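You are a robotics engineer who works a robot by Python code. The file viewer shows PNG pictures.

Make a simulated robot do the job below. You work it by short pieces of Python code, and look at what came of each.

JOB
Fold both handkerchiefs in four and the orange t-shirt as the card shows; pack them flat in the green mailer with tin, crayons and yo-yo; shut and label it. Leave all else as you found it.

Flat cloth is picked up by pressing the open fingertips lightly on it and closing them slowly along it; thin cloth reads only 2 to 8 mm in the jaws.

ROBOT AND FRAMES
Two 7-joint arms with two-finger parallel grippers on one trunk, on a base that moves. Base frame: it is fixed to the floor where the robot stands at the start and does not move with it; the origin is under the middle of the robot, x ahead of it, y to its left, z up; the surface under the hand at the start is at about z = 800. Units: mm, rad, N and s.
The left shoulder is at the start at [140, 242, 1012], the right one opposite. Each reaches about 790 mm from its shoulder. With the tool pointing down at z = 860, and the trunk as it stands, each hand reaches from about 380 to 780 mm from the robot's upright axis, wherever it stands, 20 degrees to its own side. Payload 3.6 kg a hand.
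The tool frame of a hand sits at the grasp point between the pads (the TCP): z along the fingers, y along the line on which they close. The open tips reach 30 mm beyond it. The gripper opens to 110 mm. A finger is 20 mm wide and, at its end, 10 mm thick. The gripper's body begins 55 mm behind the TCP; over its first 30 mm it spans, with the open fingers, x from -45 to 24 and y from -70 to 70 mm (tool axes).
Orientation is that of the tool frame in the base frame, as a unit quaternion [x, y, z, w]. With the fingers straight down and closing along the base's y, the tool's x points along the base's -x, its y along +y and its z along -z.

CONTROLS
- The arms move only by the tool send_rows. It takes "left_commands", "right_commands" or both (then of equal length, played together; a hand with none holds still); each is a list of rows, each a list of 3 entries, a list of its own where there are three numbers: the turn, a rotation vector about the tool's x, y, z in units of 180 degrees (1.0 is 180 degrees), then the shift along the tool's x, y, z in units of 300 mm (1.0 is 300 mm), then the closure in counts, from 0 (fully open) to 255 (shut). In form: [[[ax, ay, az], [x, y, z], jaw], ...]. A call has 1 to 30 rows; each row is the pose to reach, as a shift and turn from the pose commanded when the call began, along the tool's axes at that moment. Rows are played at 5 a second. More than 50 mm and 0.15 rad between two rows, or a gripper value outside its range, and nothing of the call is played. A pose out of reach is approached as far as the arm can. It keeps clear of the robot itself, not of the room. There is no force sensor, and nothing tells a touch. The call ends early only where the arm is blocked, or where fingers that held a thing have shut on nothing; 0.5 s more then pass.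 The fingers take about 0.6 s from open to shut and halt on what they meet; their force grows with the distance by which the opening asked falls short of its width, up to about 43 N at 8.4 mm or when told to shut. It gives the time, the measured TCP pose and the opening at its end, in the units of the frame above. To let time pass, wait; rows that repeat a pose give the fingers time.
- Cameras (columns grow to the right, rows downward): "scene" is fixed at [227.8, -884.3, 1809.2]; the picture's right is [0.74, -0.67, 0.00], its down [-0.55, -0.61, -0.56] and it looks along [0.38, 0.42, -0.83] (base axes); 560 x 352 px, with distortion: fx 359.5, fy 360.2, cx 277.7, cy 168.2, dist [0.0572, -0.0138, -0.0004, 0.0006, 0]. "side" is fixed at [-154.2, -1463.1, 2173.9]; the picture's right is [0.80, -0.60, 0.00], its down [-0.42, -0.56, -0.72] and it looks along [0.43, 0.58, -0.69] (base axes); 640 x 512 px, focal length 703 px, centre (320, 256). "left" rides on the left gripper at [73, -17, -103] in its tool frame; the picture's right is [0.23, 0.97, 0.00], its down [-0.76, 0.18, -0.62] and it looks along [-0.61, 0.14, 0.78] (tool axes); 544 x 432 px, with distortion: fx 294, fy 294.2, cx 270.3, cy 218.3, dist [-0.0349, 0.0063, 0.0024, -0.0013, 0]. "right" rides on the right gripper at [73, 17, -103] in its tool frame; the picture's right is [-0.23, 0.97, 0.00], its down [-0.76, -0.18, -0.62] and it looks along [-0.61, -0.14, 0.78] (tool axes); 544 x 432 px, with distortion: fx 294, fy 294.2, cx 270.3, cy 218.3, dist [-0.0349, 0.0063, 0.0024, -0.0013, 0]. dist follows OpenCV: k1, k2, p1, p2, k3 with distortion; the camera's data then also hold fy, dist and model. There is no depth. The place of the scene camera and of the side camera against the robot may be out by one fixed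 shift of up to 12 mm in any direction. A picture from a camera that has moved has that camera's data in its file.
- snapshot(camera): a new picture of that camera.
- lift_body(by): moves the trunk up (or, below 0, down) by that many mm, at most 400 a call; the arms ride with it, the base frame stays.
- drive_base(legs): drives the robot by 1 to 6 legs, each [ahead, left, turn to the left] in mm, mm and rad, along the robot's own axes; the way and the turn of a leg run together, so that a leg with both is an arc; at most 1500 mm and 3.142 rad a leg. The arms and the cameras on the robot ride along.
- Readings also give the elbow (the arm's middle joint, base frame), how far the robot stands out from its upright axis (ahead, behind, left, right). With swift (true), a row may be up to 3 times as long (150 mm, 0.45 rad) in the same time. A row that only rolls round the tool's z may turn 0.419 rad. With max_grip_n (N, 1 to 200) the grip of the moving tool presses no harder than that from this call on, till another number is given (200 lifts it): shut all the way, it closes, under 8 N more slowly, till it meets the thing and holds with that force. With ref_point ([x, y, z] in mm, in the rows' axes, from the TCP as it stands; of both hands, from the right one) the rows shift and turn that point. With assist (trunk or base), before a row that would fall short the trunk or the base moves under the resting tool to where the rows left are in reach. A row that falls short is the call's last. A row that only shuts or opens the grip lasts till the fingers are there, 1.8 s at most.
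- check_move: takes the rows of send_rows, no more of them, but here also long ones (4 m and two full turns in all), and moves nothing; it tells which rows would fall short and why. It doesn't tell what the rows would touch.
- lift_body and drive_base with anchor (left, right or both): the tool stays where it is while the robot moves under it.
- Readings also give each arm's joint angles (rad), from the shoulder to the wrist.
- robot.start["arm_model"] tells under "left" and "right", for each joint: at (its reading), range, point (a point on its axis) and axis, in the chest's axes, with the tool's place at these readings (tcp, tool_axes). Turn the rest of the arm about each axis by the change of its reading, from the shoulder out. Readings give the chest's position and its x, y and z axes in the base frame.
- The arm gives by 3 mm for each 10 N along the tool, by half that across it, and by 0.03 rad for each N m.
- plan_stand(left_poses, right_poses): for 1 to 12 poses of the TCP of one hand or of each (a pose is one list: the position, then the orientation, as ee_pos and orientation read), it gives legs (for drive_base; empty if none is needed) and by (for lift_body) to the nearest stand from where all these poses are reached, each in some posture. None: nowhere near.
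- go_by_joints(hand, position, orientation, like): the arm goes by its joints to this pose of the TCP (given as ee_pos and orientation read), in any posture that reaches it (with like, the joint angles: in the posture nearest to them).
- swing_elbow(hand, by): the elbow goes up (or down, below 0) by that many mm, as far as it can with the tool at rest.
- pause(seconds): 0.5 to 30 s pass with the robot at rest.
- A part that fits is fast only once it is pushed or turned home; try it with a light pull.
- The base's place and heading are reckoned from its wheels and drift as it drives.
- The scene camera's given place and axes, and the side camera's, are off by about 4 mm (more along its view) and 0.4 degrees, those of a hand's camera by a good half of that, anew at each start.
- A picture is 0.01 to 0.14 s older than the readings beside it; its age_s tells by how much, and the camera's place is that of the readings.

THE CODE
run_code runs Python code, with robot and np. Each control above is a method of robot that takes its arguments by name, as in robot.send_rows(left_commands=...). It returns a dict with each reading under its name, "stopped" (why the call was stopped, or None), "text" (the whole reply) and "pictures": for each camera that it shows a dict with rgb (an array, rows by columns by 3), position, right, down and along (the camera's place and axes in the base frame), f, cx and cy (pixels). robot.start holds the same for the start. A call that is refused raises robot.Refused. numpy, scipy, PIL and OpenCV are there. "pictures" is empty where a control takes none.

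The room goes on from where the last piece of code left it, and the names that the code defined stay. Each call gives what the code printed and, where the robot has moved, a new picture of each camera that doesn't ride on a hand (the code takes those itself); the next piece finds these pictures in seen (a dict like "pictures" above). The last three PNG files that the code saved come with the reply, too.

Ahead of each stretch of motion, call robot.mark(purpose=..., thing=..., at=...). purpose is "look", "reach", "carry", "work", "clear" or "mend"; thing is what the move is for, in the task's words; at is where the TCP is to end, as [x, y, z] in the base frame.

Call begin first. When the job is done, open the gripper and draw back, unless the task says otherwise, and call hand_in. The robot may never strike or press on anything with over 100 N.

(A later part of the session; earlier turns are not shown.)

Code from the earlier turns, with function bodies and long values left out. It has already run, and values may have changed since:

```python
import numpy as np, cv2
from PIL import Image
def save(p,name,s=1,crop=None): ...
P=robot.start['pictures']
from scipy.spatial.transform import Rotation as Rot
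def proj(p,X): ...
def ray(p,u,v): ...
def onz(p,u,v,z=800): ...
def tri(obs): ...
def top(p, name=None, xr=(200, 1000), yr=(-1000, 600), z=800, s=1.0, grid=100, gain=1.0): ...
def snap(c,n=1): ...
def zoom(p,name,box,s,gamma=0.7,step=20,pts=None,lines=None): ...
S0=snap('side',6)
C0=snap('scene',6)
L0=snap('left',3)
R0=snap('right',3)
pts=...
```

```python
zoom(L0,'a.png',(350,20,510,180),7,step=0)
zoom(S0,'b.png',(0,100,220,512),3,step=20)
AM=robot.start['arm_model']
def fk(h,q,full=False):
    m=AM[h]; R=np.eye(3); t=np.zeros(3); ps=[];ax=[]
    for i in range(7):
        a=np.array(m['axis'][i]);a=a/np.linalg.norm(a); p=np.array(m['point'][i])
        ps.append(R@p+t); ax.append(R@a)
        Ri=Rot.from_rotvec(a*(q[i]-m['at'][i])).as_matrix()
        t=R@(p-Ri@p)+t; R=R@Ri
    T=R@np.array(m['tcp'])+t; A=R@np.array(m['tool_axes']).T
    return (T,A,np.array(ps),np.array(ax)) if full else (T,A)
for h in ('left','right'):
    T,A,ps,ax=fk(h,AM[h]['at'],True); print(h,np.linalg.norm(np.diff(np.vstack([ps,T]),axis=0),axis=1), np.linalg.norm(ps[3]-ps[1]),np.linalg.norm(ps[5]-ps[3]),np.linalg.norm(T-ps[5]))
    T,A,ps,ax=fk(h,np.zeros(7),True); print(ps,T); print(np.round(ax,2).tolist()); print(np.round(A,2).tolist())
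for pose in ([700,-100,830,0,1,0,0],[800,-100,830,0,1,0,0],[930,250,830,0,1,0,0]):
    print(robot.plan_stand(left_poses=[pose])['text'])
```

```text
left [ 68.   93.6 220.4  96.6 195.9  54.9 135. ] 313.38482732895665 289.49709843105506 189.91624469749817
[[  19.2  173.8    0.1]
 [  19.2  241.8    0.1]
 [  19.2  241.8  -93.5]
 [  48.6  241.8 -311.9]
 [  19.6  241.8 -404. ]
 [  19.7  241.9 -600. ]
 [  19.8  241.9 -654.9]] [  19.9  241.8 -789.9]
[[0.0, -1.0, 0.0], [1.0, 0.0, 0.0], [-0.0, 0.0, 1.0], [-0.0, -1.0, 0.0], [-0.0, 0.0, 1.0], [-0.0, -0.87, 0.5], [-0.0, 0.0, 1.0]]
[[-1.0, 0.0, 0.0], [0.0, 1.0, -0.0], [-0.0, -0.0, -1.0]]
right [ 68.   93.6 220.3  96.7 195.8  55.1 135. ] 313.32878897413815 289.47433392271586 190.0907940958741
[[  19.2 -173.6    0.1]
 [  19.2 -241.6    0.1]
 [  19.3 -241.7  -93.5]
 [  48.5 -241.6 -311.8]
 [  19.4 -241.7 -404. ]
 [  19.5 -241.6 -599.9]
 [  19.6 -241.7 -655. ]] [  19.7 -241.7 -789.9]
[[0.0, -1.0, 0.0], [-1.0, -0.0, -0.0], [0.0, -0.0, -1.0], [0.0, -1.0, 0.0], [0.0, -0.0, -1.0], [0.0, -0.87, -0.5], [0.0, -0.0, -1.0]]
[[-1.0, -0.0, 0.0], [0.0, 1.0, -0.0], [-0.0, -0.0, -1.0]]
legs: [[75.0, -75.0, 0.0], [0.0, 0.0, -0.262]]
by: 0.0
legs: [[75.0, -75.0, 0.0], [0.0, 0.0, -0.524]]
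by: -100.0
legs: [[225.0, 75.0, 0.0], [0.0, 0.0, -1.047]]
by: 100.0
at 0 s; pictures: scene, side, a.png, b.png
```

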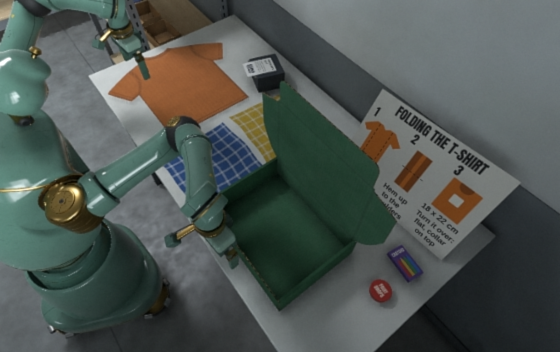

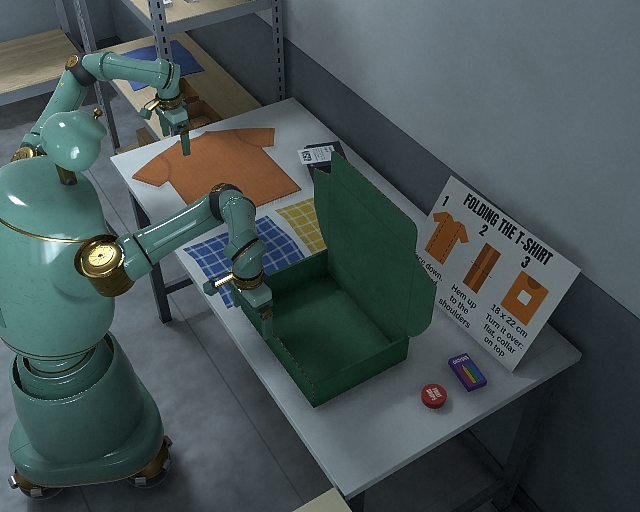

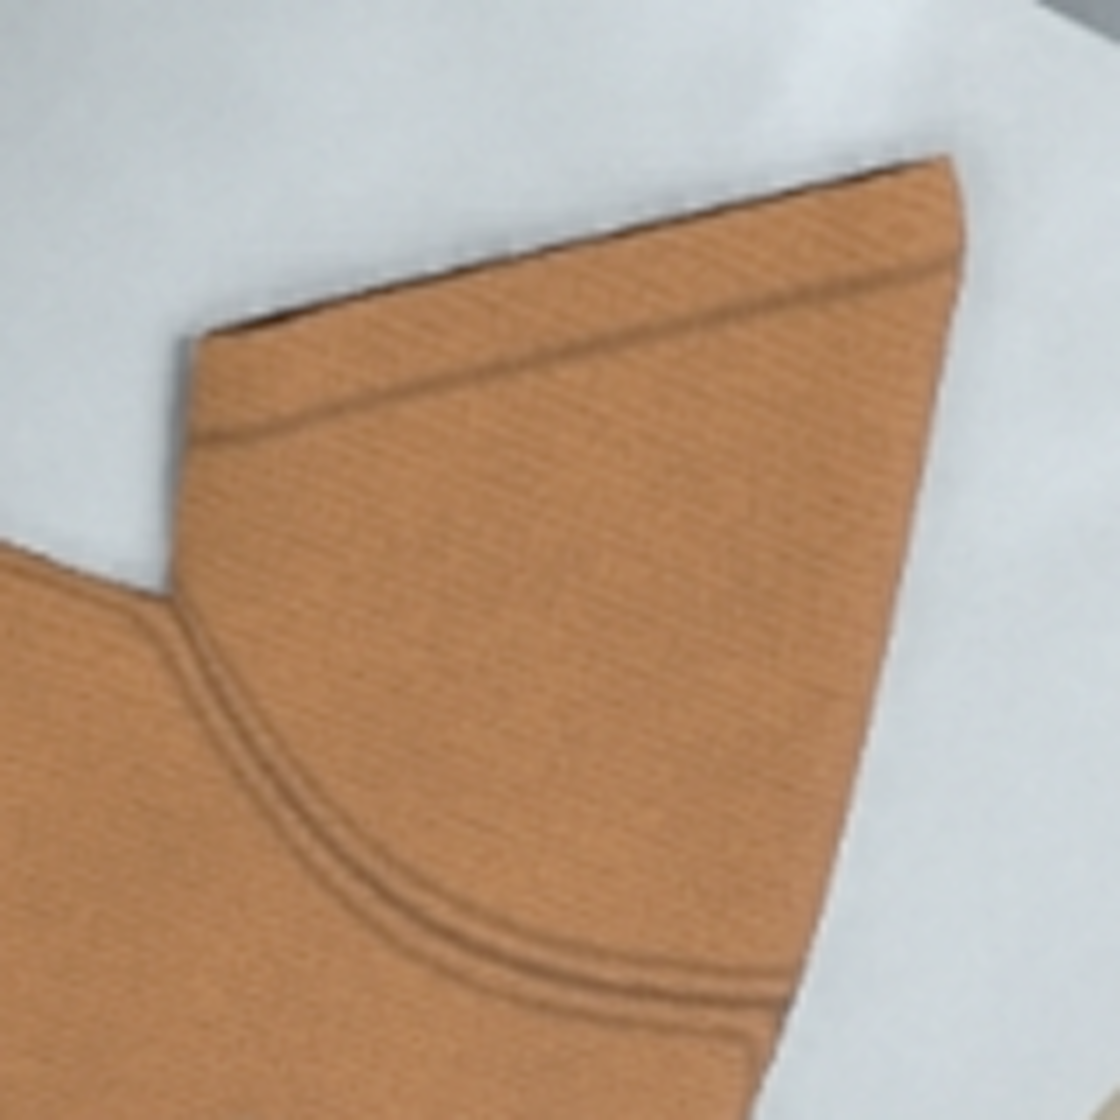

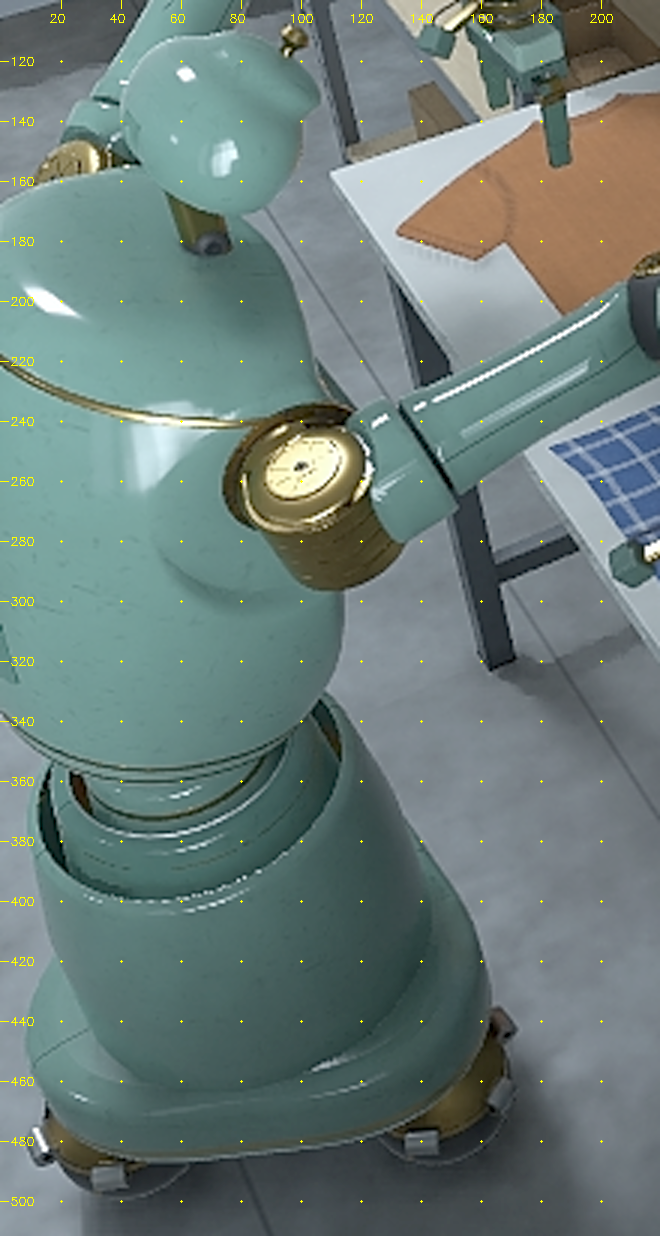

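```python
def ony(p,u,v,y):
    d=ray(p,u,v); return p['position']+d*(y-p['position'][1])/d[1]
for u,v in [(95,200),(101,225),(112,295),(114,310),(110,330),(100,345),(120,350),(140,385),(160,420),(170,440),(106,132)]:
    print((u,v),[ony(S0,u,v,y) for y in (0,-60,-120,-180)])
zoom(C0,'a.png',(0,0,200,352),4,step=20)
for u,v in [(165,322),(151,258)]: print(onz(S0,u,v,0))
print(onz(S0,110,157),onz(S0,293,98),onz(S0,581,354),onz(S0,346,499))
zoom(S0,'b.png',(0,0,320,200),4,step=20)
```

```text
(95, 200) [array([ 222.6,    0. , 1025.6]), array([ 207.2,  -60. , 1072.7]), array([ 191.7, -120. , 1119.8]), array([ 176.3, -180. , 1166.8])]
(101, 225) [array([219.7,   0. , 941.7]), array([204.4, -60. , 992.3]), array([ 189. , -120. , 1042.8]), array([ 173.7, -180. , 1093.3])]
(112, 295) [array([194.5,   0. , 686.3]), array([180.2, -60. , 747.3]), array([ 165.9, -120. ,  808.3]), array([ 151.6, -180. ,  869.3])]
(114, 310) [array([187.5,   0. , 626.2]), array([173.5, -60. , 689.7]), array([ 159.5, -120. ,  753.1]), array([ 145.5, -180. ,  816.6])]
(110, 330) [array([159.1,   0. , 555.7]), array([146.3, -60. , 622.1]), array([ 133.4, -120. ,  688.4]), array([ 120.6, -180. ,  754.8])]
(100, 345) [array([117.9,   0. , 515.6]), array([106.7, -60. , 583.6]), array([  95.6, -120. ,  651.6]), array([  84.4, -180. ,  719.6])]
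(120, 350) [array([169.5,   0. , 452.6]), array([156.2, -60. , 523.2]), array([ 142.9, -120. ,  593.7]), array([ 129.6, -180. ,  664.3])]
(140, 385) [array([197.2,   0. , 246.4]), array([182.8, -60. , 325.4]), array([ 168.4, -120. ,  404.5]), array([ 154. , -180. ,  483.5])]
(160, 420) [array([229.2,   0. ,   8.6]), array([213.5, -60. ,  97.4]), array([ 197.8, -120. ,  186.2]), array([ 182.1, -180. ,  274.9])]
(170, 440) [array([ 244.7,    0. , -139.4]), array([228.3, -60. , -44.6]), array([ 212. , -120. ,   50.3]), array([ 195.6, -180. ,  145.2])]
(106, 132) [array([ 293.4,    0. , 1203.9]), array([ 275. ,  -60. , 1243.7]), array([ 256.7, -120. , 1283.5]), array([ 238.3, -180. , 1323.2])]
[463.3 407.7   0. ]
[590.  778.6   0. ]
[428.6 466.3 800. ] [1121.5  402.4  800. ] [1005.2 -986.7  800. ] [ 308.3 -936.4  800. ]
at 0 s; pictures: a.png, b.png
```

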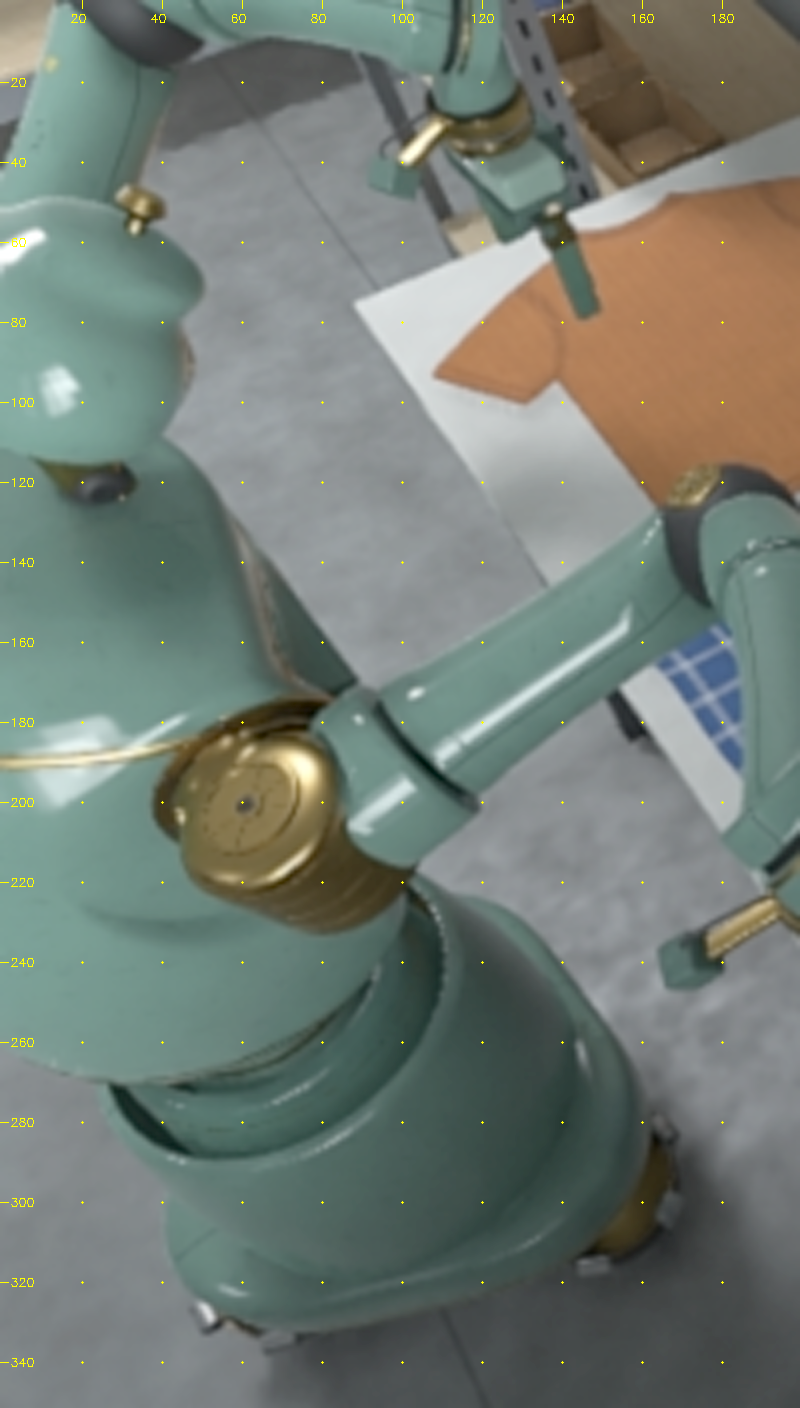

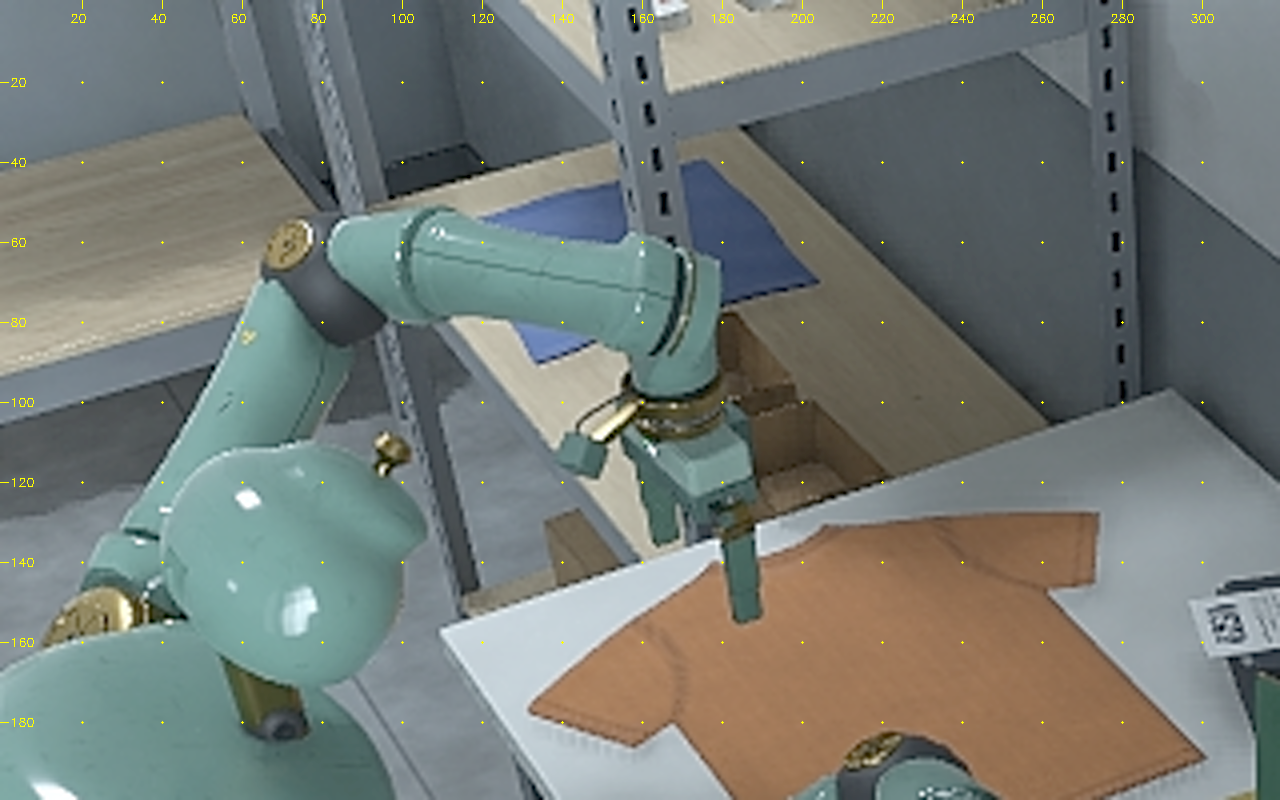

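```python
from scipy.optimize import least_squares
from scipy.spatial.transform import Slerp
ST={k:v for k,v in robot.start.items()}
def upd(r):
    for k,v in r.items():
        if k not in('pictures',): ST[k]=v
    return r
def meas(h): return np.array(ST[h+'_ee_pos'],float),Rot.from_quat(ST[h+'_orientation'])
def chest(): return np.array(ST['chest position'],float),Rot.from_matrix(np.array(ST['chest axes']).T).as_matrix()
def chest_at(x,y,th,dz=0):
    # chest if base goes to x,y,th with the trunk as now
    c,A=chest(); bx,by,bt=ST['robot x, y, heading']
    Rz=Rot.from_euler('z',th-bt).as_matrix()
    return Rz@(c-np.array([bx,by,0]))+np.array([x,y,dz]),Rz@A
def fkb(h,q,ch=None):
    c,A=ch or chest(); T,R,ps,ax=fk(h,q,True); return c+A@T,A@R,ps@A.T+c,ax@A.T
LIM=np.array(AM['left']['range'])
def ik(h,p,R,q0,ch=None,it=60,center=0.0):
    q=np.array(q0,float); Rm=R.as_matrix(); mid=LIM.mean(1); half=(LIM[:,1]-LIM[:,0])/2
    for i in range(it):
        T,A,ps,ax=fkb(h,q,ch)
        e=np.r_[(p-T)/200,Rot.from_matrix(Rm@A.T).as_rotvec()]
        J=np.vstack([np.cross(ax,T-ps).T/200,ax.T])
        free=np.ones(7)
        for _ in range(3):
            Jf=J*free; Ji=Jf.T@np.linalg.inv(Jf@Jf.T+1e-3*np.eye(6))
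            dq=Ji@e
            if center and i<it-8:
                z=(q-mid)/half; dq+=(np.diag(free)-Ji@Jf)@(-center*z**5)
            bad=((q+dq<LIM[:,0])&(q<=LIM[:,0]+1e-6))|((q+dq>LIM[:,1])&(q>=LIM[:,1]-1e-6))
            if not bad.any(): break
            free[bad]=0
        n=np.abs(dq).max()
        if n>0.3: dq*=0.3/n
        q=np.clip(q+dq,LIM[:,0],LIM[:,1])
        if n<1e-4 and (not center or i>=it-8): break
    T,A,ps,ax=fkb(h,q,ch)
    return q,np.linalg.norm(p-T),np.linalg.norm(Rot.from_matrix(Rm@A.T).as_rotvec()),ps[3]
def margin(q): return np.minimum(q-LIM[:,0],LIM[:,1]-q).min()
def iks(h,p,R,ch=None,n=30,seed=0):
    rg=np.random.default_rng(seed); out=[]
    for i in range(n):
        q,e,er,el=ik(h,np.array(p,float),R,rg.uniform(LIM[:,0],LIM[:,1]),ch,center=0.3)
        if e<2 and er<0.02 and not any(np.abs(q-o[0]).max()<0.4 for o in out): out.append((q,el))
    return out
TH=np.radians(-5.0)
U=np.array([np.cos(TH),np.sin(TH),0]);V=np.array([-np.sin(TH),np.cos(TH),0]);Z=np.array([0,0,1.])
DOWN=Rot.from_quat([0,1,0,0])
def ori(yaw=0,lean=None,deg=0):
    # yaw in degrees from table axis; the wrist leans toward 'lean' by deg
    R=Rot.from_euler('z',TH+np.radians(yaw))*DOWN
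    if lean is not None and deg:
        a=np.cross(Z,lean);a=a/np.linalg.norm(a); R=Rot.from_rotvec(a*np.radians(deg))*R
    return R
def f2(a): return np.round(np.array(a,float),2).tolist()
ch=chest_at(20,-170,TH)
for h,y in (('right',-290),('left',-115)):
  for x in (660,420):
    for yaw in (-90,0,90):
        for q,el in iks(h,[x,y,830],ori(yaw),ch,n=14): print(h,x,yaw,f2(q),el,round(margin(q),2))
```

```text
right 660 -90 [2.06, 0.18, -1.81, 1.1, -1.88, 1.74, -1.21] [ 440.8 -476.8 1049.3] 0.58
right 660 0 [2.1, 0.17, -1.89, 1.1, -1.79, 1.68, -2.77] [ 439.9 -473.7 1059.6] 0.23
right 660 90 [2.04, 0.18, -1.78, 1.1, -1.92, 1.76, 1.92] [ 441.1 -477.7 1045.2] 0.59
right 660 90 [1.87, 0.19, -1.45, 1.1, 2.15, -2.02, 0.01] [ 442.3 -479.9 1000.5] 0.59
right 420 -90 [2.13, 0.52, -1.75, 2.24, -1.98, 1.68, -0.38] [ 402.6 -575.2 1066.8] 0.27
right 420 0 [2.16, 0.51, -1.79, 2.24, -1.95, 1.63, -1.93] [ 401.5 -573.4 1076.1] 0.27
left 660 -90 [2.05, 0.34, -1.77, 1.29, -1.95, 1.76, 1.95] [ 482.1  111.7 1047.3] 0.75
left 660 -90 [1.89, 0.35, -1.51, 1.29, 2.19, -1.98, 0.01] [ 483.6  114.2 1007.1] 0.68
left 660 0 [2.12, 0.33, -1.9, 1.29, -1.8, 1.66, -2.74] [ 480.1  107.1 1065.9] 0.26
left 660 90 [2.07, 0.34, -1.81, 1.29, -1.9, 1.73, -1.19] [ 481.6  110.6 1052.8] 0.74
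left 420 0 [2.16, 0.52, -1.78, 2.29, -1.95, 1.63, -1.89] [ 462.8  165.8 1075.7] 0.22
left 420 90 [2.13, 0.53, -1.75, 2.29, -1.99, 1.68, -0.34] [ 464.1  167.2 1066.8] 0.22
at 0 s; pictures: none, as the robot has not moved
```

```python
def rotm(a,t):
    K=np.array([[0,-a[2],a[1]],[a[2],0,-a[0]],[-a[1],a[0],0]]); return np.eye(3)+np.sin(t)*K+(1-np.cos(t))*K@K
def pk1(w,u,v):
    up=u-w*(w@u); vp=v-w*(w@v); return np.arctan2(w@np.cross(up,vp),up@vp)
def pk2(w1,w2,u,v):
    c=w1@w2; a=(c*(w2@u)-w1@v)/(c*c-1); b=(c*(w1@v)-w2@u)/(c*c-1); x=np.cross(w1,w2)
    g2=(u@u-a*a-b*b-2*a*b*c)/(x@x)
    if g2<0: return []
    out=[]
    for s in (1,-1):
        z=a*w1+b*w2+s*np.sqrt(g2)*x; out.append((pk1(w1,z,v),pk1(w2,u,z)))
    return out
Z0={h:fk(h,np.zeros(7),True) for h in ('left','right')}
def wrap(a,lo): return (a-lo)%(2*np.pi)+lo
def allik(h,p,R,ch=None,q3s=np.arange(-2.5,2.51,0.1)):
    c,A=ch or chest(); T0,A0,ps,ax=Z0[h]
    Rm=A.T@R.as_matrix(); W=A.T@(np.array(p,float)-c)-Rm[:,2]*190.0
    S=ps[1]; d=np.linalg.norm(W-S); w=ax[3]
    a=ps[5]-ps[3]; b=S-ps[3]
    cs=(a@a+b@b-d*d)/(2*np.linalg.norm(a)*np.linalg.norm(b))
    if abs(cs)>1: return []
    q4=wrap(pk1(w,a,b),0)-np.arccos(cs)
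    if not LIM[3,0]<=q4<=LIM[3,1]: return []
    R4=rotm(w,q4); W4=ps[3]+R4@a-S; out=[]
    for q3 in q3s:
        R3=rotm(ax[2],q3)
        for q1,q2 in pk2(ax[0],ax[1],R3@W4,W-S):
            q1=wrap(q1,-2);q2=wrap(q2,-2)
            if not(LIM[0,0]<=q1<=LIM[0,1] and LIM[1,0]<=q2<=LIM[1,1]): continue
            R12=rotm(ax[0],q1)@rotm(ax[1],q2); Ra=R12@R3@R4; Rw=Ra.T@Rm@A0.T
            el=c+A@(S+R12@R3@(ps[3]-S))
            for q5,q6 in pk2(ax[4],ax[5],ax[6],Rw@ax[6]):
                R7=(rotm(ax[4],q5)@rotm(ax[5],q6)).T@Rw; q7=pk1(ax[6],np.array([1.,0,0]),R7@np.array([1.,0,0]))
                q=np.array([q1,q2,q3,q4,q5,q6,q7])
                if margin(q)>=0: out.append((q,el))
    return out
def best(h,p,R,ch=None,br=None,out=True):
    s=[o for o in allik(h,p,R,ch,np.arange(-2.5,0.01,0.1) if out else np.arange(-2.5,2.51,0.1)) if br is None or np.sign(o[0][5])==br]
    if not s: return None
    return max(s,key=lambda o:margin(o[0]))
def W(u,v,z=0): return U*u+V*v+Z*z
def uv(X): X=np.asarray(X,float); return np.stack([X@U,X@V,X@Z],-1)
def tip2tcp(tip,R): return np.array(tip,float)-30*R.as_matrix()[:,2]
def stand(u,v,yaw=0,dz=0):
    b=W(u,v); return chest_at(b[0],b[1],TH+np.radians(yaw),dz)
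def show(h,u,v,z,R,ch,tag=''):
    s=''
    for br in (1,-1):
        o=best(h,tip2tcp(W(u,v,z),R),R,ch,br)
        s+=' | none' if o is None else ' | %s el%s m%.2f'%(f2(o[0]),np.round(uv(o[1])).tolist(),margin(o[0]))
    print(h[0],tag,u,v,s)
for ur in (-40,10):
  ch=stand(ur,140)
  print('stand',ur)
  for yaw in (0,180):
    for lean in (0,25): show('left',412,335,800,ori(yaw,-U,lean),ch,(yaw,lean)); show('right',503,45,800,ori(yaw,-U,lean),ch,(yaw,lean))
    for lean in (0,20): show('left',700,335,815,ori(yaw,U,lean),ch,(yaw,-lean)); show('right',620,45,815,ori(yaw,U,lean),ch,(yaw,-lean))
```

```text
stand -40
l (0, 0) 412 335  | [2.48, 0.77, -2.2, 2.22, -1.76, 1.39, -2.26] el[306.0, 583.0, 1126.0] m0.30 | [2.48, 0.77, -2.2, 2.22, 2.17, -1.39, 1.67] el[306.0, 583.0, 1126.0] m0.30
r (0, 0) 503 45  | [2.19, 0.44, -1.9, 1.74, -1.82, 1.59, -2.38] el[381.0, -210.0, 1083.0] m0.62 | [1.88, 0.48, -1.5, 1.74, 2.21, -2.0, 1.92] el[386.0, -219.0, 1004.0] m0.65
l (0, 25) 412 335  | none | none
r (0, 25) 503 45  | [2.36, 0.44, -2.1, 2.11, -2.22, 1.32, -1.78] el[367.0, -212.0, 1125.0] m0.40 | [2.36, 0.44, -2.1, 2.11, 1.66, -1.32, 2.1] el[367.0, -212.0, 1125.0] m0.40
l (0, 0) 700 335  | none | none
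r (0, 0) 620 45  | [2.22, 0.18, -2.1, 1.08, -1.54, 1.58, -2.85] el[398.0, -131.0, 1092.0] m0.15 | [1.92, 0.25, -1.5, 1.08, 2.21, -2.01, 1.5] el[406.0, -149.0, 1016.0] m0.65
l (0, -20) 700 335  | none | none
r (0, -20) 620 45  | none | none
l (180, 0) 412 335  | [2.48, 0.77, -2.2, 2.22, -1.76, 1.39, 0.88] el[306.0, 583.0, 1126.0] m0.30 | [2.48, 0.77, -2.2, 2.22, 2.17, -1.39, -1.47] el[306.0, 583.0, 1126.0] m0.30
r (180, 0) 503 45  | [2.03, 0.48, -1.7, 1.74, -2.03, 1.79, 0.69] el[385.0, -218.0, 1043.0] m0.78 | [1.88, 0.48, -1.5, 1.74, 2.21, -2.0, -1.23] el[386.0, -219.0, 1004.0] m0.65
l (180, 25) 412 335  | none | none
r (180, 25) 503 45  | [2.36, 0.44, -2.1, 2.11, -2.22, 1.32, 1.36] el[367.0, -212.0, 1125.0] m0.40 | [2.36, 0.44, -2.1, 2.11, 1.66, -1.32, -1.04] el[367.0, -212.0, 1125.0] m0.40
l (180, 0) 700 335  | none | none
r (180, 0) 620 45  | [1.97, 0.25, -1.6, 1.08, -2.14, 1.93, 0.21] el[405.0, -149.0, 1029.0] m0.65 | [1.92, 0.25, -1.5, 1.08, 2.21, -2.01, -1.64] el[406.0, -149.0, 1016.0] m0.65
l (180, -20) 700 335  | none | none
r (180, -20) 620 45  | none | none
stand 10
l (0, 0) 412 335  | [2.68, 0.71, -2.4, 2.4, -1.67, 1.18, -2.08] el[338.0, 571.0, 1170.0] m0.11 | [2.68, 0.71, -2.4, 2.4, 2.12, -1.18, 1.7] el[338.0, 571.0, 1170.0] m0.11
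r (0, 0) 503 45  | [2.22, 0.49, -1.9, 1.95, -1.84, 1.56, -2.21] el[424.0, -225.0, 1089.0] m0.57 | [2.22, 0.49, -1.9, 1.95, 2.22, -1.56, 1.85] el[424.0, -225.0, 1089.0] m0.57
l (0, 25) 412 335  | none | none
r (0, 25) 503 45  | [2.6, 0.3, -2.3, 2.29, -2.13, 1.09, -1.45] el[394.0, -173.0, 1189.0] m0.23 | [2.6, 0.3, -2.3, 2.29, 1.6, -1.09, 2.28] el[394.0, -173.0, 1189.0] m0.23
l (0, 0) 700 335  | [1.57, 0.18, -0.6, 0.97, 2.69, 2.71, 2.39] el[445.0, 423.0, 931.0] m0.16 | [1.83, 0.36, -1.3, 0.97, 2.11, -2.14, 1.32] el[446.0, 467.0, 996.0] m0.72
r (0, 0) 620 45  | [2.3, 0.29, -2.1, 1.4, -1.55, 1.49, -2.63] el[436.0, -165.0, 1113.0] m0.37 | [1.85, 0.36, -1.4, 1.4, 2.21, -2.11, 1.75] el[448.0, -185.0, 998.0] m0.65
l (0, -20) 700 335  | none | none
r (0, -20) 620 45  | [1.82, 0.14, -1.3, 0.87, -2.62, 2.58, 2.86] el[458.0, -118.0, 990.0] m0.14 | [1.82, 0.14, -1.3, 0.87, 2.62, -2.58, 1.81] el[458.0, -118.0, 990.0] m0.24
l (180, 0) 412 335  | [2.68, 0.71, -2.4, 2.4, -1.67, 1.18, 1.06] el[338.0, 571.0, 1170.0] m0.11 | [2.68, 0.71, -2.4, 2.4, 2.12, -1.18, -1.44] el[338.0, 571.0, 1170.0] m0.11
r (180, 0) 503 45  | [2.22, 0.49, -1.9, 1.95, -1.84, 1.56, 0.93] el[424.0, -225.0, 1089.0] m0.57 | [2.22, 0.49, -1.9, 1.95, 2.22, -1.56, -1.3] el[424.0, -225.0, 1089.0] m0.57
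l (180, 25) 412 335  | none | none
r (180, 25) 503 45  | [2.6, 0.3, -2.3, 2.29, -2.13, 1.09, 1.7] el[394.0, -173.0, 1189.0] m0.23 | [2.6, 0.3, -2.3, 2.29, 1.6, -1.09, -0.86] el[394.0, -173.0, 1189.0] m0.23
l (180, 0) 700 335  | [2.01, 0.38, -1.7, 0.97, -2.04, 1.88, -0.01] el[444.0, 470.0, 1038.0] m0.78 | [1.83, 0.36, -1.3, 0.97, 2.11, -2.14, -1.82] el[446.0, 467.0, 996.0] m0.72
r (180, 0) 620 45  | [2.05, 0.37, -1.7, 1.4, -2.01, 1.83, 0.45] el[446.0, -186.0, 1048.0] m0.77 | [1.85, 0.36, -1.4, 1.4, 2.21, -2.11, -1.39] el[448.0, -185.0, 998.0] m0.65
l (180, -20) 700 335  | none | none
r (180, -20) 620 45  | [1.99, 0.16, -1.7, 0.87, -2.01, 2.24, -0.07] el[458.0, -121.0, 1031.0] m0.56 | [1.82, 0.14, -1.3, 0.87, 2.62, -2.58, -1.33] el[458.0, -118.0, 990.0] m0.24
at 0 s; pictures: none, as the robot has not moved
```

```python
# shelf posts: intersect vertical planes seen by two cameras
def post(obs):
    A=[];b=[]
    for p,u,v in obs:
        d=ray(p,u,v); n=np.array([-d[1],d[0]]);n/=np.linalg.norm(n);A.append(n);b.append(n@p['position'][:2])
    return np.linalg.lstsq(np.array(A),np.array(b),rcond=None)[0]
pp=post([(S0,163,40),(C0,137,20),(L0,505,310)]);print('post',pp,uv([*pp,0]))
pp=post([(S0,163,40),(L0,505,310)]);print('post',pp,uv([*pp,0]))
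ch=stand(0,140)
d=np.array([np.cos(np.radians(-45)),np.sin(np.radians(-45)),0])
Rl=ori(-45,-d,35); pl=np.array([600,-150,1020.])
for q,el in allik('right',pl,Rl,ch,np.arange(-2.4,0.1,0.3)): print(f2(q),el,round(margin(q),2))
```

```text
post [690.7 481. ] [646.1 539.4   0. ]
post [680.7 464.4] [637.6 521.9   0. ]
[2.89, 0.43, -2.4, 1.75, 2.22, -1.51, 2.22] [ 296.5 -240.5 1242.4] 0.07
[2.89, 0.43, -2.4, 1.75, -1.81, 1.51, -1.81] [ 296.5 -240.5 1242.4] 0.07
[2.7, 0.57, -2.1, 1.75, 2.16, -1.83, 2.38] [ 319.3 -277.6 1196.4] 0.27
[2.7, 0.57, -2.1, 1.75, -2.13, 1.83, -1.91] [ 319.3 -277.6 1196.4] 0.27
[2.48, 0.64, -1.8, 1.75, 2.16, -2.13, 2.52] [ 340.5 -296.2 1149.7] 0.48
[2.48, 0.64, -1.8, 1.75, -2.45, 2.13, -2.09] [ 340.5 -296.2 1149.7] 0.41
[2.26, 0.66, -1.5, 1.75, 2.21, -2.45, 2.69] [ 360.3 -301.1 1103. ] 0.31
[2.26, 0.66, -1.5, 1.75, -2.82, 2.45, -2.34] [ 360.3 -301.1 1103. ] 0.04
at 0 s; pictures: none, as the robot has not moved
```

```python
from scipy.interpolate import PchipInterpolator, CubicSpline
from scipy.spatial.transform import RotationSpline
CMD={};GAP={'left':110.,'right':110.}
def sync(hs=('left','right')):
    for h in hs: CMD[h]=meas(h)
sync()
def cnt(g): return int(round(np.clip(255*(1-g/110.),0,255)))
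def status():
    for h in ('left','right'):
        p,R=meas(h); print(h[0],'uv',uv(p),'tip',uv(p+30*R.as_matrix()[:,2]),'err',uv(p-CMD[h][0]),round(float((R*CMD[h][1].inv()).magnitude()),3),'gap',ST[h+'_finger_gap'],'q',f2(ST[h+'_joint angles']),'el',uv(ST[h+'_elbow']))
    b=ST['robot x, y, heading']; print('base',uv([b[0],b[1],0])[:2],round(np.degrees(b[2]-TH),1),'chest',uv(ST['chest position']),'t',ST['clock'],'stopped',ST['stopped'])
def path(h,keys,start=None):
    # keys: (tip point, R, gap, rows); None keeps the last value. Points are fingertip points in the base frame.
    p,R=(start or CMD[h])[:2]; g=start[2] if start else GAP[h]
    ts=[0];ps=[p+30*R.as_matrix()[:,2]];Rs=[R];gs=[g]
    for k in keys:
        ts.append(ts[-1]+k[3]); ps.append(ps[-1] if k[0] is None else np.array(k[0],float)); Rs.append(Rs[-1] if k[1] is None else k[1]); gs.append(gs[-1] if k[2] is None else k[2])
    t=np.arange(1,ts[-1]+1); pp=PchipInterpolator(ts,uv(np.array(ps)))(t); pp=pp@np.array([U,V,Z])
    RR=Slerp(ts,Rot.concatenate(Rs))(t); gg=np.interp(t,ts,gs)
    return [(tip2tcp(pp[i],RR[i]),RR[i],0. if gg[i]<12.5 else gg[i]) for i in range(len(t))]
def torows(h,tr,c=None):
    p0,R0=c or CMD[h]
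    return [[((R0.inv()*R).as_rotvec()/np.pi).tolist(),(R0.inv().apply(p-p0)/300).tolist(),cnt(g)] for p,R,g in tr]
def steps(h,tr):
    ps=[CMD[h][0]]+[a[0] for a in tr];Rs=[CMD[h][1]]+[a[1] for a in tr]
    return max(np.linalg.norm(ps[i+1]-ps[i]) for i in range(len(tr))),max((Rs[i].inv()*Rs[i+1]).magnitude() for i in range(len(tr)))
def check(left=None,right=None):
    kw={}
    for h,tr in (('left',left),('right',right)):
        if tr:
            print(h,len(tr),'rows, max step',f2(steps(h,tr)))
            k=int(np.ceil(len(tr)/30)); kw[h+'_commands']=torows(h,tr[::-1][::k][::-1])
    print(robot.check_move(**kw)['text'])
def play(left=None,right=None,quiet=False,**opt):
    T={h:list(tr) for h,tr in (('left',left),('right',right)) if tr}
    n=max(len(t) for t in T.values())
    for h in T:
        T[h]+= [T[h][-1]]*(n-len(T[h]))
        a,b=steps(h,T[h]); assert opt.get('swift') or (a<=49.9 and b<=0.4189),(h,a,b)
    k=int(np.ceil(n/30)); m=int(np.ceil(n/k))
    for i in range(0,n,m):
        r=upd(robot.send_rows(**{h+'_commands':torows(h,T[h][i:i+m]) for h in T},**opt))
        for h in T: last=T[h][i:i+m][-1]; CMD[h]=(last[0],last[1]); GAP[h]=last[2]
        if r['stopped']:
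            print('STOPPED',r['text']); sync(T.keys()); break
    if not quiet: status()
    return r
def drive(u,v,yaw=0,anchor=None):
    bx,by,bt=ST['robot x, y, heading']; d=W(u,v)[:2]-np.array([bx,by]); dt=TH+np.radians(yaw)-bt
    a=bt+dt/2; k=1 if abs(dt)<1e-6 else (dt/2)/np.sin(dt/2)
    leg=[float(k*(d[0]*np.cos(a)+d[1]*np.sin(a))),float(k*(-d[0]*np.sin(a)+d[1]*np.cos(a))),float(dt)]
    old={h:(CMD[h][0]-meas(h)[0]) for h in CMD}
    r=upd(robot.drive_base(legs=[leg],**({'anchor':anchor} if anchor else {})))
    sync()
    if r['stopped']: print(r['text'])
    status(); return r
def mark(purpose,thing,at): robot.mark(purpose=purpose,thing=thing,at=[float(round(a,1)) for a in at])
def goj(h,p,R,like):
    r=upd(robot.go_by_joints(hand=h,position=[float(a) for a in p],orientation=R.as_quat().tolist(),like=[float(a) for a in like]))
    sync([h]); status(); return r
ch=stand(0,120)
qg=best('right',pl,Rl,ch,1)[0]; q0=np.array(ST['right_joint angles'])
for t in np.linspace(0,1,9):
    T,A,ps,ax=fkb('right',q0+(qg-q0)*t,ch); print(T,ps[5],ps[3],f2(A[:,2]))
mark('reach','orange t-shirt',W(503,45,900))
drive(0,120)
```

```text
[ 298.2 -444.2  988.6] [ 298.6 -444.4 1178.7] [ 422.1 -199.7 1085.6] [-0.0, 0.0, -1.0]
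[ 205.5 -414.1 1099.2] [ 264.9 -394.5 1278.7] [ 412.3 -213.9 1107.2] [-0.31, -0.1, -0.94]
[ 141.  -322.5 1193. ] [ 245.8 -316.1 1351.4] [ 402.1 -225.  1125.5] [-0.55, -0.03, -0.83]
[ 128.9 -192.  1247.7] [ 249.3 -224.3 1391.2] [ 392.4 -234.6 1139.8] [-0.63, 0.17, -0.76]
[ 179.6  -62.6 1252.2] [ 278.5 -136.  1397. ] [ 383.5 -244.  1149.8] [-0.52, 0.39, -0.76]
[ 282.7   22.5 1211.4] [ 330.4  -67.4 1371.9] [ 375.3 -254.7 1155.8] [-0.25, 0.47, -0.84]
[ 409.5   34.4 1143.5] [ 396.9  -30.7 1321.7] [ 367.2 -267.7 1158.2] [0.07, 0.34, -0.94]
[ 524.5  -30.2 1072.9] [ 465.6  -32.5 1253.6] [ 358.1 -283.5 1157.4] [0.31, 0.01, -0.95]
[ 600.  -150.1 1019.9] [ 523.   -73.  1175.7] [ 347.2 -302.  1154.2] [0.41, -0.41, -0.82]
l uv [ 506.4  233.9 1033.5] tip [ 506.4  233.9 1003.5] err [0. 0. 0.] 0.0 gap 110.0 q [2.52, 0.5, -1.69, 1.68, 2.83, -2.09, 1.89] el [ 373.   486.4 1173.9]
r uv [ 336.3 -416.9  988.7] tip [ 336.2 -416.9  958.7] err [0. 0. 0.] 0.0 gap 110.0 q [2.12, 0.04, 1.16, 1.92, 0.34, 2.38, 0.2] el [ 437.7 -162.6 1086.1]
base [ -5.2 117.2] 0.5 chest [ 117.8  119.7 1018.4] t 1.5 stopped None
at 2 s; pictures: scene, side
```

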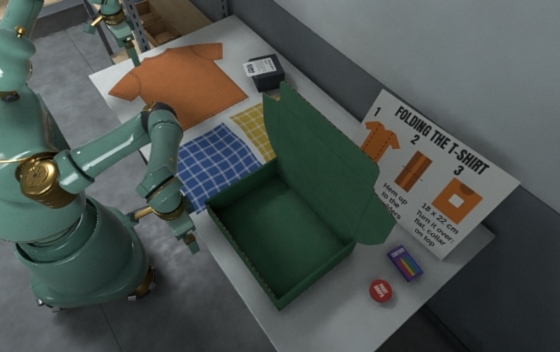

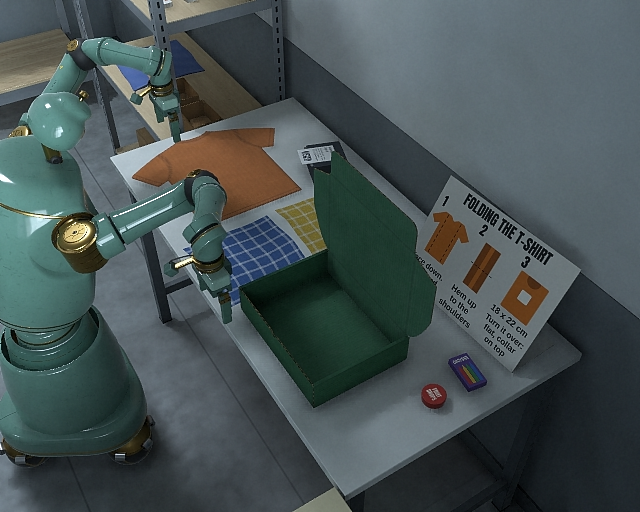

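```python
S1=snap('side',4);C1=snap('scene',4);L1=snap('left',2);R1=snap('right',2)
tipl=pl+30*Rl.as_matrix()[:,2]
tr=path('right',[(tipl,Rl,80,12)])
check(right=tr)
tr2=tr+path('right',[(W(503,45,850),ori(-10),50,10)],start=tr[-1])
check(right=tr2)
for a in tr[::2]:
    s=allik('right',a[0],a[1]); print(a[0],[round(float(o[0][2]),1) for o in s if o[0][5]>0])
```

```text
right 12 rows, max step [35.74, 0.08]
right hand would fall short: row 6, 7, 8, 9, 10, 11, 12 (row 6: joint 2, 6 at its end (1 is at the shoulder); short by 24.0 mm and 0.052 rad; another posture of the arm reaches the last pose; with assist the robot looks for a place from which the rows are in reach)
right 22 rows, max step [35.74, 0.09]
right hand would fall short: row 6, 7, 8, 9, 10, 11, 12, 13, 14, 15, 16, 17, 18, 19, 20, 21, 22 (row 6: joint 2, 6 at its end (1 is at the shoulder); short by 24.0 mm and 0.052 rad; another posture of the arm reaches the last pose; with assist the robot looks for a place from which the rows are in reach)
[ 323.4 -420.4  991.7] [-0.9, -0.8, -0.7, -0.6, -0.5, -0.5, 1.1, 1.2, 1.3, 1.4, 1.5, 1.6, 1.7, 1.8, 1.9]
[ 372.9 -371.8  997.5] [-1.9, -1.8, -1.7, -1.6, -1.5, -1.4, -1.3, -1.2, -1.1, -1.0, -0.9, -0.8, -0.7, -0.6, -0.5, -0.4, -0.3, -0.2, -0.1, -0.1, 0.2, 0.3, 0.4, 0.5, 0.6, 0.7, 0.8, 0.9, 1.0, 1.0, 1.1, 1.1, 1.2, 1.2, 1.3, 1.3, 1.4, 1.4, 1.5, 1.5, 1.6, 1.6, 1.7, 1.7, 1.8, 1.8, 1.9, 1.9, 2.0, 2.1]
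[ 422.8 -322.9 1003. ] [-2.1, -0.9, -0.8, -0.1, 0.0, 0.1, 0.2, 0.3, 0.4, 0.5, 0.6, 0.7, 0.8, 0.9, 1.0, 1.1]
[ 472.9 -273.7 1008.2] [-2.2, -2.1, -2.0, -1.9, -1.8, -1.7, -1.6, -1.5, -1.4, -1.3, -1.2, -1.1, 0.2, 0.3, 0.4, 0.5, 0.6, 0.7, 0.8, 0.9, 1.0, 1.1, 1.2, 1.3, 1.4, 1.5, 1.6, 1.7, 1.8, 1.9, 2.0]
[ 523.4 -224.3 1013.1] [-2.3, -2.2, -2.1, -2.0, -1.9, -1.8, -1.7, -1.6, -1.5, -1.4, -1.3, 0.5, 0.6, 0.7, 0.8, 0.9, 1.0, 1.1, 1.2, 1.3, 1.4, 1.5, 1.6, 1.7, 1.8, 1.9]
[ 574.4 -174.8 1017.8] [-2.4, -2.3, -2.2, -2.1, -2.0, -1.9, -1.8, -1.7, -1.6, -1.5, 0.9, 1.0, 1.1, 1.2, 1.3, 1.4, 1.5, 1.6, 1.7]
at 2 s; pictures: scene, side
```

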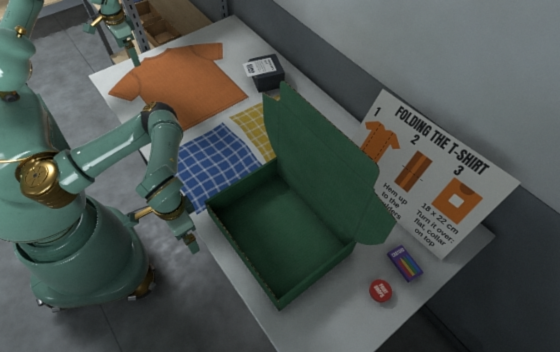

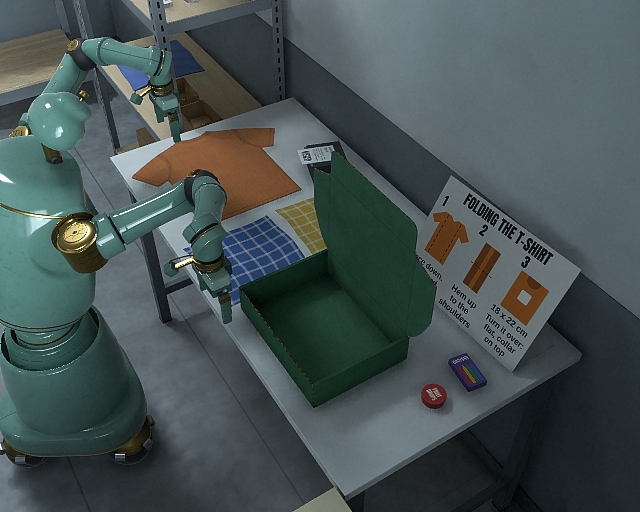

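```python
pl=np.array([565,-115,1020.]); Rl=ori(-42,-d,35)
qg=best('right',pl,Rl,None,1)[0]; print(qg)
mark('reach','orange t-shirt',pl)
r=goj('right',pl,Rl,qg); print(r['text'][:300])
R2=snap('right',4)
im=zoom(R2,None,(0,0,544,300),3,step=0); Image.fromarray(im[::-1,::-1]).save('a.png')
```

```text
[ 2.5  0.5 -1.8  1.8 -2.4  2.2 -2. ]
Traceback (most recent call last):
  File "code12", line 5, in <module>
    r=goj('right',pl,Rl,qg); print(r['text'][:300])
  File "code10", line 60, in goj
    r=upd(robot.go_by_joints(hand=h,position=[float(a) for a in p],orientation=R.as_quat().tolist(),like=[float(a) for a in like]))
          ~~~~~~~~~~~~~~~~~~^^^^^^^^^^^^^^^^^^^^^^^^^^^^^^^^^^^^^^^^^^^^^^^^^^^^^^^^^^^^^^^^^^^^^^^^^^^^^^^^^^^^^^^^^^^^^^^^^^^^^^
Refused: it found no way there; nothing moved
at 2 s; pictures: scene, side
```

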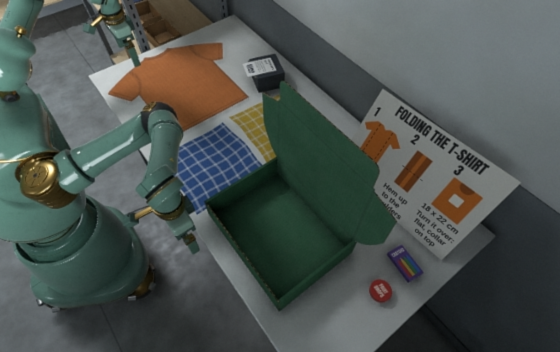

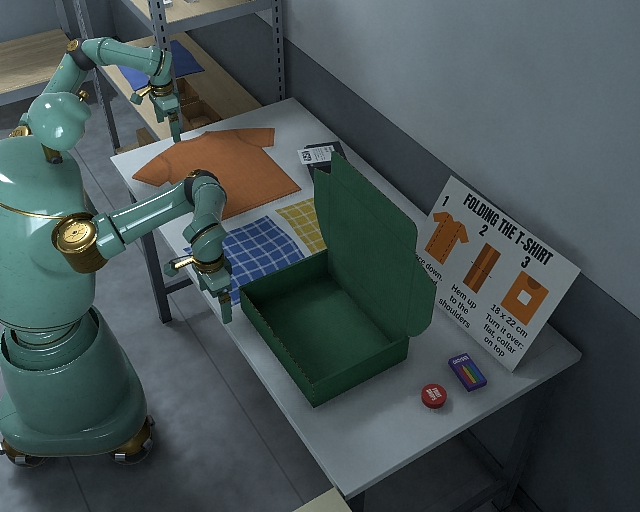

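```python
q0=np.array(ST['right_joint angles']); p0=meas('right')[0]
res=[]
for px,py,pz in [(565,-115,1020),(565,-115,1120),(600,-150,1200),(520,-200,1150),(560,-150,1250)]:
  for lean in (35,55):
    Rr=ori(-42,-d,lean); p1=np.array([px,py,pz],float)
    for q,el in allik('right',p1,Rr,None,np.arange(-2.1,-0.2,0.3)):
        dev=0;low=1e9;xm=0
        for t in np.linspace(0,1,15):
            T,A,ps,ax=fkb('right',q0+(q-q0)*t); s=np.clip((T-p0)@(p1-p0)/((p1-p0)@(p1-p0)),0,1)
            dev=max(dev,np.linalg.norm(T-p0-s*(p1-p0))); low=min(low,T[2]); xm=max(xm,T[0] if T[1]<-250 else 0)
        res.append((round(dev),round(low),round(xm),(px,py,pz),lean,f2(q)))
for r in sorted(res)[:25]: print(r)
```

```text
(365, 989, 299, (565, -115, 1120), 35, [2.5, 0.49, -1.5, 1.61, -2.83, 2.73, -2.6])
(373, 989, 299, (565, -115, 1020), 35, [2.29, 0.56, -1.5, 1.85, -2.83, 2.58, -2.3])
(381, 989, 299, (520, -200, 1150), 55, [2.82, 0.74, -1.8, 1.98, -2.73, 2.46, -2.4])
(392, 989, 299, (560, -150, 1250), 35, [2.88, 0.37, -1.8, 1.15, -2.47, 2.56, -2.85])
(392, 989, 299, (565, -115, 1120), 55, [2.7, 0.46, -1.8, 1.82, -2.7, 2.41, -2.21])
(393, 989, 299, (520, -200, 1150), 35, [2.83, 0.72, -1.8, 1.74, -2.39, 2.42, -2.49])
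(397, 989, 299, (560, -150, 1250), 55, [2.9, 0.43, -1.8, 1.47, -2.64, 2.43, -2.61])
(408, 989, 299, (565, -115, 1120), 35, [2.72, 0.47, -1.8, 1.61, -2.3, 2.29, -2.26])
(414, 989, 299, (565, -115, 1020), 35, [2.53, 0.54, -1.8, 1.85, -2.38, 2.17, -1.98])
(417, 989, 299, (600, -150, 1200), 55, [2.76, 0.44, -1.8, 1.5, -2.67, 2.33, -2.47])
(420, 989, 299, (600, -150, 1200), 35, [2.76, 0.38, -1.8, 1.19, -2.41, 2.38, -2.66])
(432, 989, 299, (565, -115, 1020), 55, [2.73, 0.4, -2.1, 2.0, -2.44, 2.02, -1.67])
(436, 989, 299, (565, -115, 1120), 55, [2.94, 0.37, -2.1, 1.82, -2.25, 2.0, -1.92])
(448, 989, 299, (565, -115, 1120), 35, [2.93, 0.4, -2.1, 1.61, -1.92, 1.95, -2.1])
(454, 989, 299, (565, -115, 1020), 35, [2.77, 0.46, -2.1, 1.85, -2.03, 1.83, -1.8])
(456, 989, 299, (600, -150, 1200), 35, [2.92, 0.32, -2.1, 1.19, -2.0, 2.1, -2.52])
(458, 989, 299, (600, -150, 1200), 55, [2.96, 0.36, -2.1, 1.5, -2.25, 2.0, -2.24])
(548, 989, 299, (560, -150, 1250), 35, [2.88, 0.37, -1.8, 1.15, 2.73, -2.56, 2.35])
(557, 989, 299, (600, -150, 1200), 35, [2.6, 0.39, -1.5, 1.19, 2.6, -2.76, 2.57])
(562, 989, 299, (600, -150, 1200), 55, [2.56, 0.45, -1.5, 1.5, 2.29, -2.73, 2.64])
(567, 989, 299, (560, -150, 1250), 55, [2.9, 0.43, -1.8, 1.47, 2.36, -2.43, 2.4])
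(580, 989, 299, (600, -150, 1200), 35, [2.76, 0.38, -1.8, 1.19, 2.53, -2.38, 2.27])
(581, 989, 299, (565, -115, 1120), 35, [2.5, 0.49, -1.5, 1.61, 2.66, -2.73, 2.89])
(594, 989, 299, (600, -150, 1200), 55, [2.76, 0.44, -1.8, 1.5, 2.19, -2.33, 2.39])
(598, 989, 299, (520, -200, 1150), 35, [2.83, 0.72, -1.8, 1.74, 2.6, -2.42, 2.5])
at 2 s; pictures: none, as the robot has not moved
```

```python
from scipy.optimize import minimize
def segcost(h,qa,qb,n=9):
    F=[fkb(h,qa+(qb-qa)*t) for t in np.linspace(0,1,n)]
    Ts=np.array([f[0] for f in F]); a,b=Ts[0],Ts[-1]
    s=np.clip((Ts-a)@(b-a)/((b-a)@(b-a)+1e-6),0,1); dev=np.linalg.norm(Ts-a-s[:,None]*(b-a),axis=1).max()
    L=np.linalg.norm(np.diff(Ts,axis=0),axis=1).sum(); pen=max(0,dev-150)*5+max(0,min(a[2],b[2])-25-Ts[:,2].min())*5
    c=np.array(ST['chest position'])
    for T,A,ps,ax in F:
        for X,rr in ((T+20*A[:,2],70),(T-70*A[:,2],90),(ps[5],60),(ps[3],60)):
            e=np.hypot((X[0]-c[0]+60)/(190+rr),(X[1]-c[1])/(200+rr)); pen+=max(0,1-e)*2000
            if X[0]+rr>340: pen+=max(0,895+rr-X[2])*3
            if X[1]-rr<-300 and X[2]<1230+rr: pen+=max(0,X[0]+rr-630)*3
    return L+pen+60*np.abs(qb-qa).max(),L,dev,pen
out=[]
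for br in (1,-1):
    qg=best('right',pl,Rl,None,br)[0]
    for seed in range(3):
        rg=np.random.default_rng(seed); x0=np.clip((q0+qg)/2+np.array([-.6,0,0,0,0,0,0])+rg.normal(0,.3,7),LIM[:,0]+.15,LIM[:,1]-.15); x0[5]=0.3*br
        f=lambda x:segcost('right',q0,x)[0]+segcost('right',x,qg)[0]
        o=minimize(f,x0,method='SLSQP',bounds=[(a+.15,b-.15) for a,b in LIM],options={'maxiter':40})
        T,A,ps,ax=fkb('right',o.x); print(br,round(o.fun),f2(o.x),T,f2(A[:,2]),ps[3],f2(segcost('right',q0,o.x)),f2(segcost('right',o.x,qg))); out.append((o.fun,br,o.x,qg))
```

```text
1 1046 [1.56, 1.02, -0.23, 2.0, -1.12, 2.71, -0.61] [ 242.8 -210.8 1131.5] [-0.7, 0.49, -0.52] [ 271.7 -408.4  980.5] [547.49, 460.2, 150.0, 0.0] [498.99, 404.7, 78.86, 0.0]
1 1040 [1.55, 0.72, -0.22, 2.21, -1.04, 2.71, -0.44] [ 216.5 -188.5 1096.9] [-0.79, 0.15, -0.59] [ 341.  -353.1  955. ] [492.33, 409.67, 120.53, 0.01] [547.66, 452.58, 113.56, 0.01]
1 1037 [1.46, 0.94, -0.22, 1.9, -1.03, 2.71, -0.74] [ 269.1 -226.  1138.4] [-0.81, 0.49, -0.31] [ 285.3 -396.6  955.7] [530.51, 447.41, 149.95, 0.0] [506.42, 411.79, 95.86, 0.0]
-1 1629 [0.87, 1.63, -0.42, 2.36, -0.83, 2.71, -0.26] [ 189.2 -209.6 1079.1] [-0.9, 0.41, 0.17] [ 118.3 -446.  1030.9] [639.53, 494.52, 160.01, 50.04] [989.13, 699.33, 150.0, 3.66]
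-1 1639 [1.07, 1.63, -0.63, 2.36, -0.68, 2.71, 1.53] [ 194.  -217.6 1102.4] [-0.87, 0.38, 0.32] [ 114.4 -445.9 1029.5] [658.95, 494.85, 161.27, 56.37] [979.65, 688.65, 150.0, 4.85]
-1 2088 [1.63, -0.25, -0.21, 1.01, -0.8, 1.51, 0.87] [ 562.5   63.8 1277.9] [-0.47, 0.36, 0.81] [427.7 -75.5 954.6] [1127.71, 802.19, 198.42, 243.26] [960.36, 744.8, 150.04, 1.35]
at 2 s; pictures: none, as the robot has not moved
```

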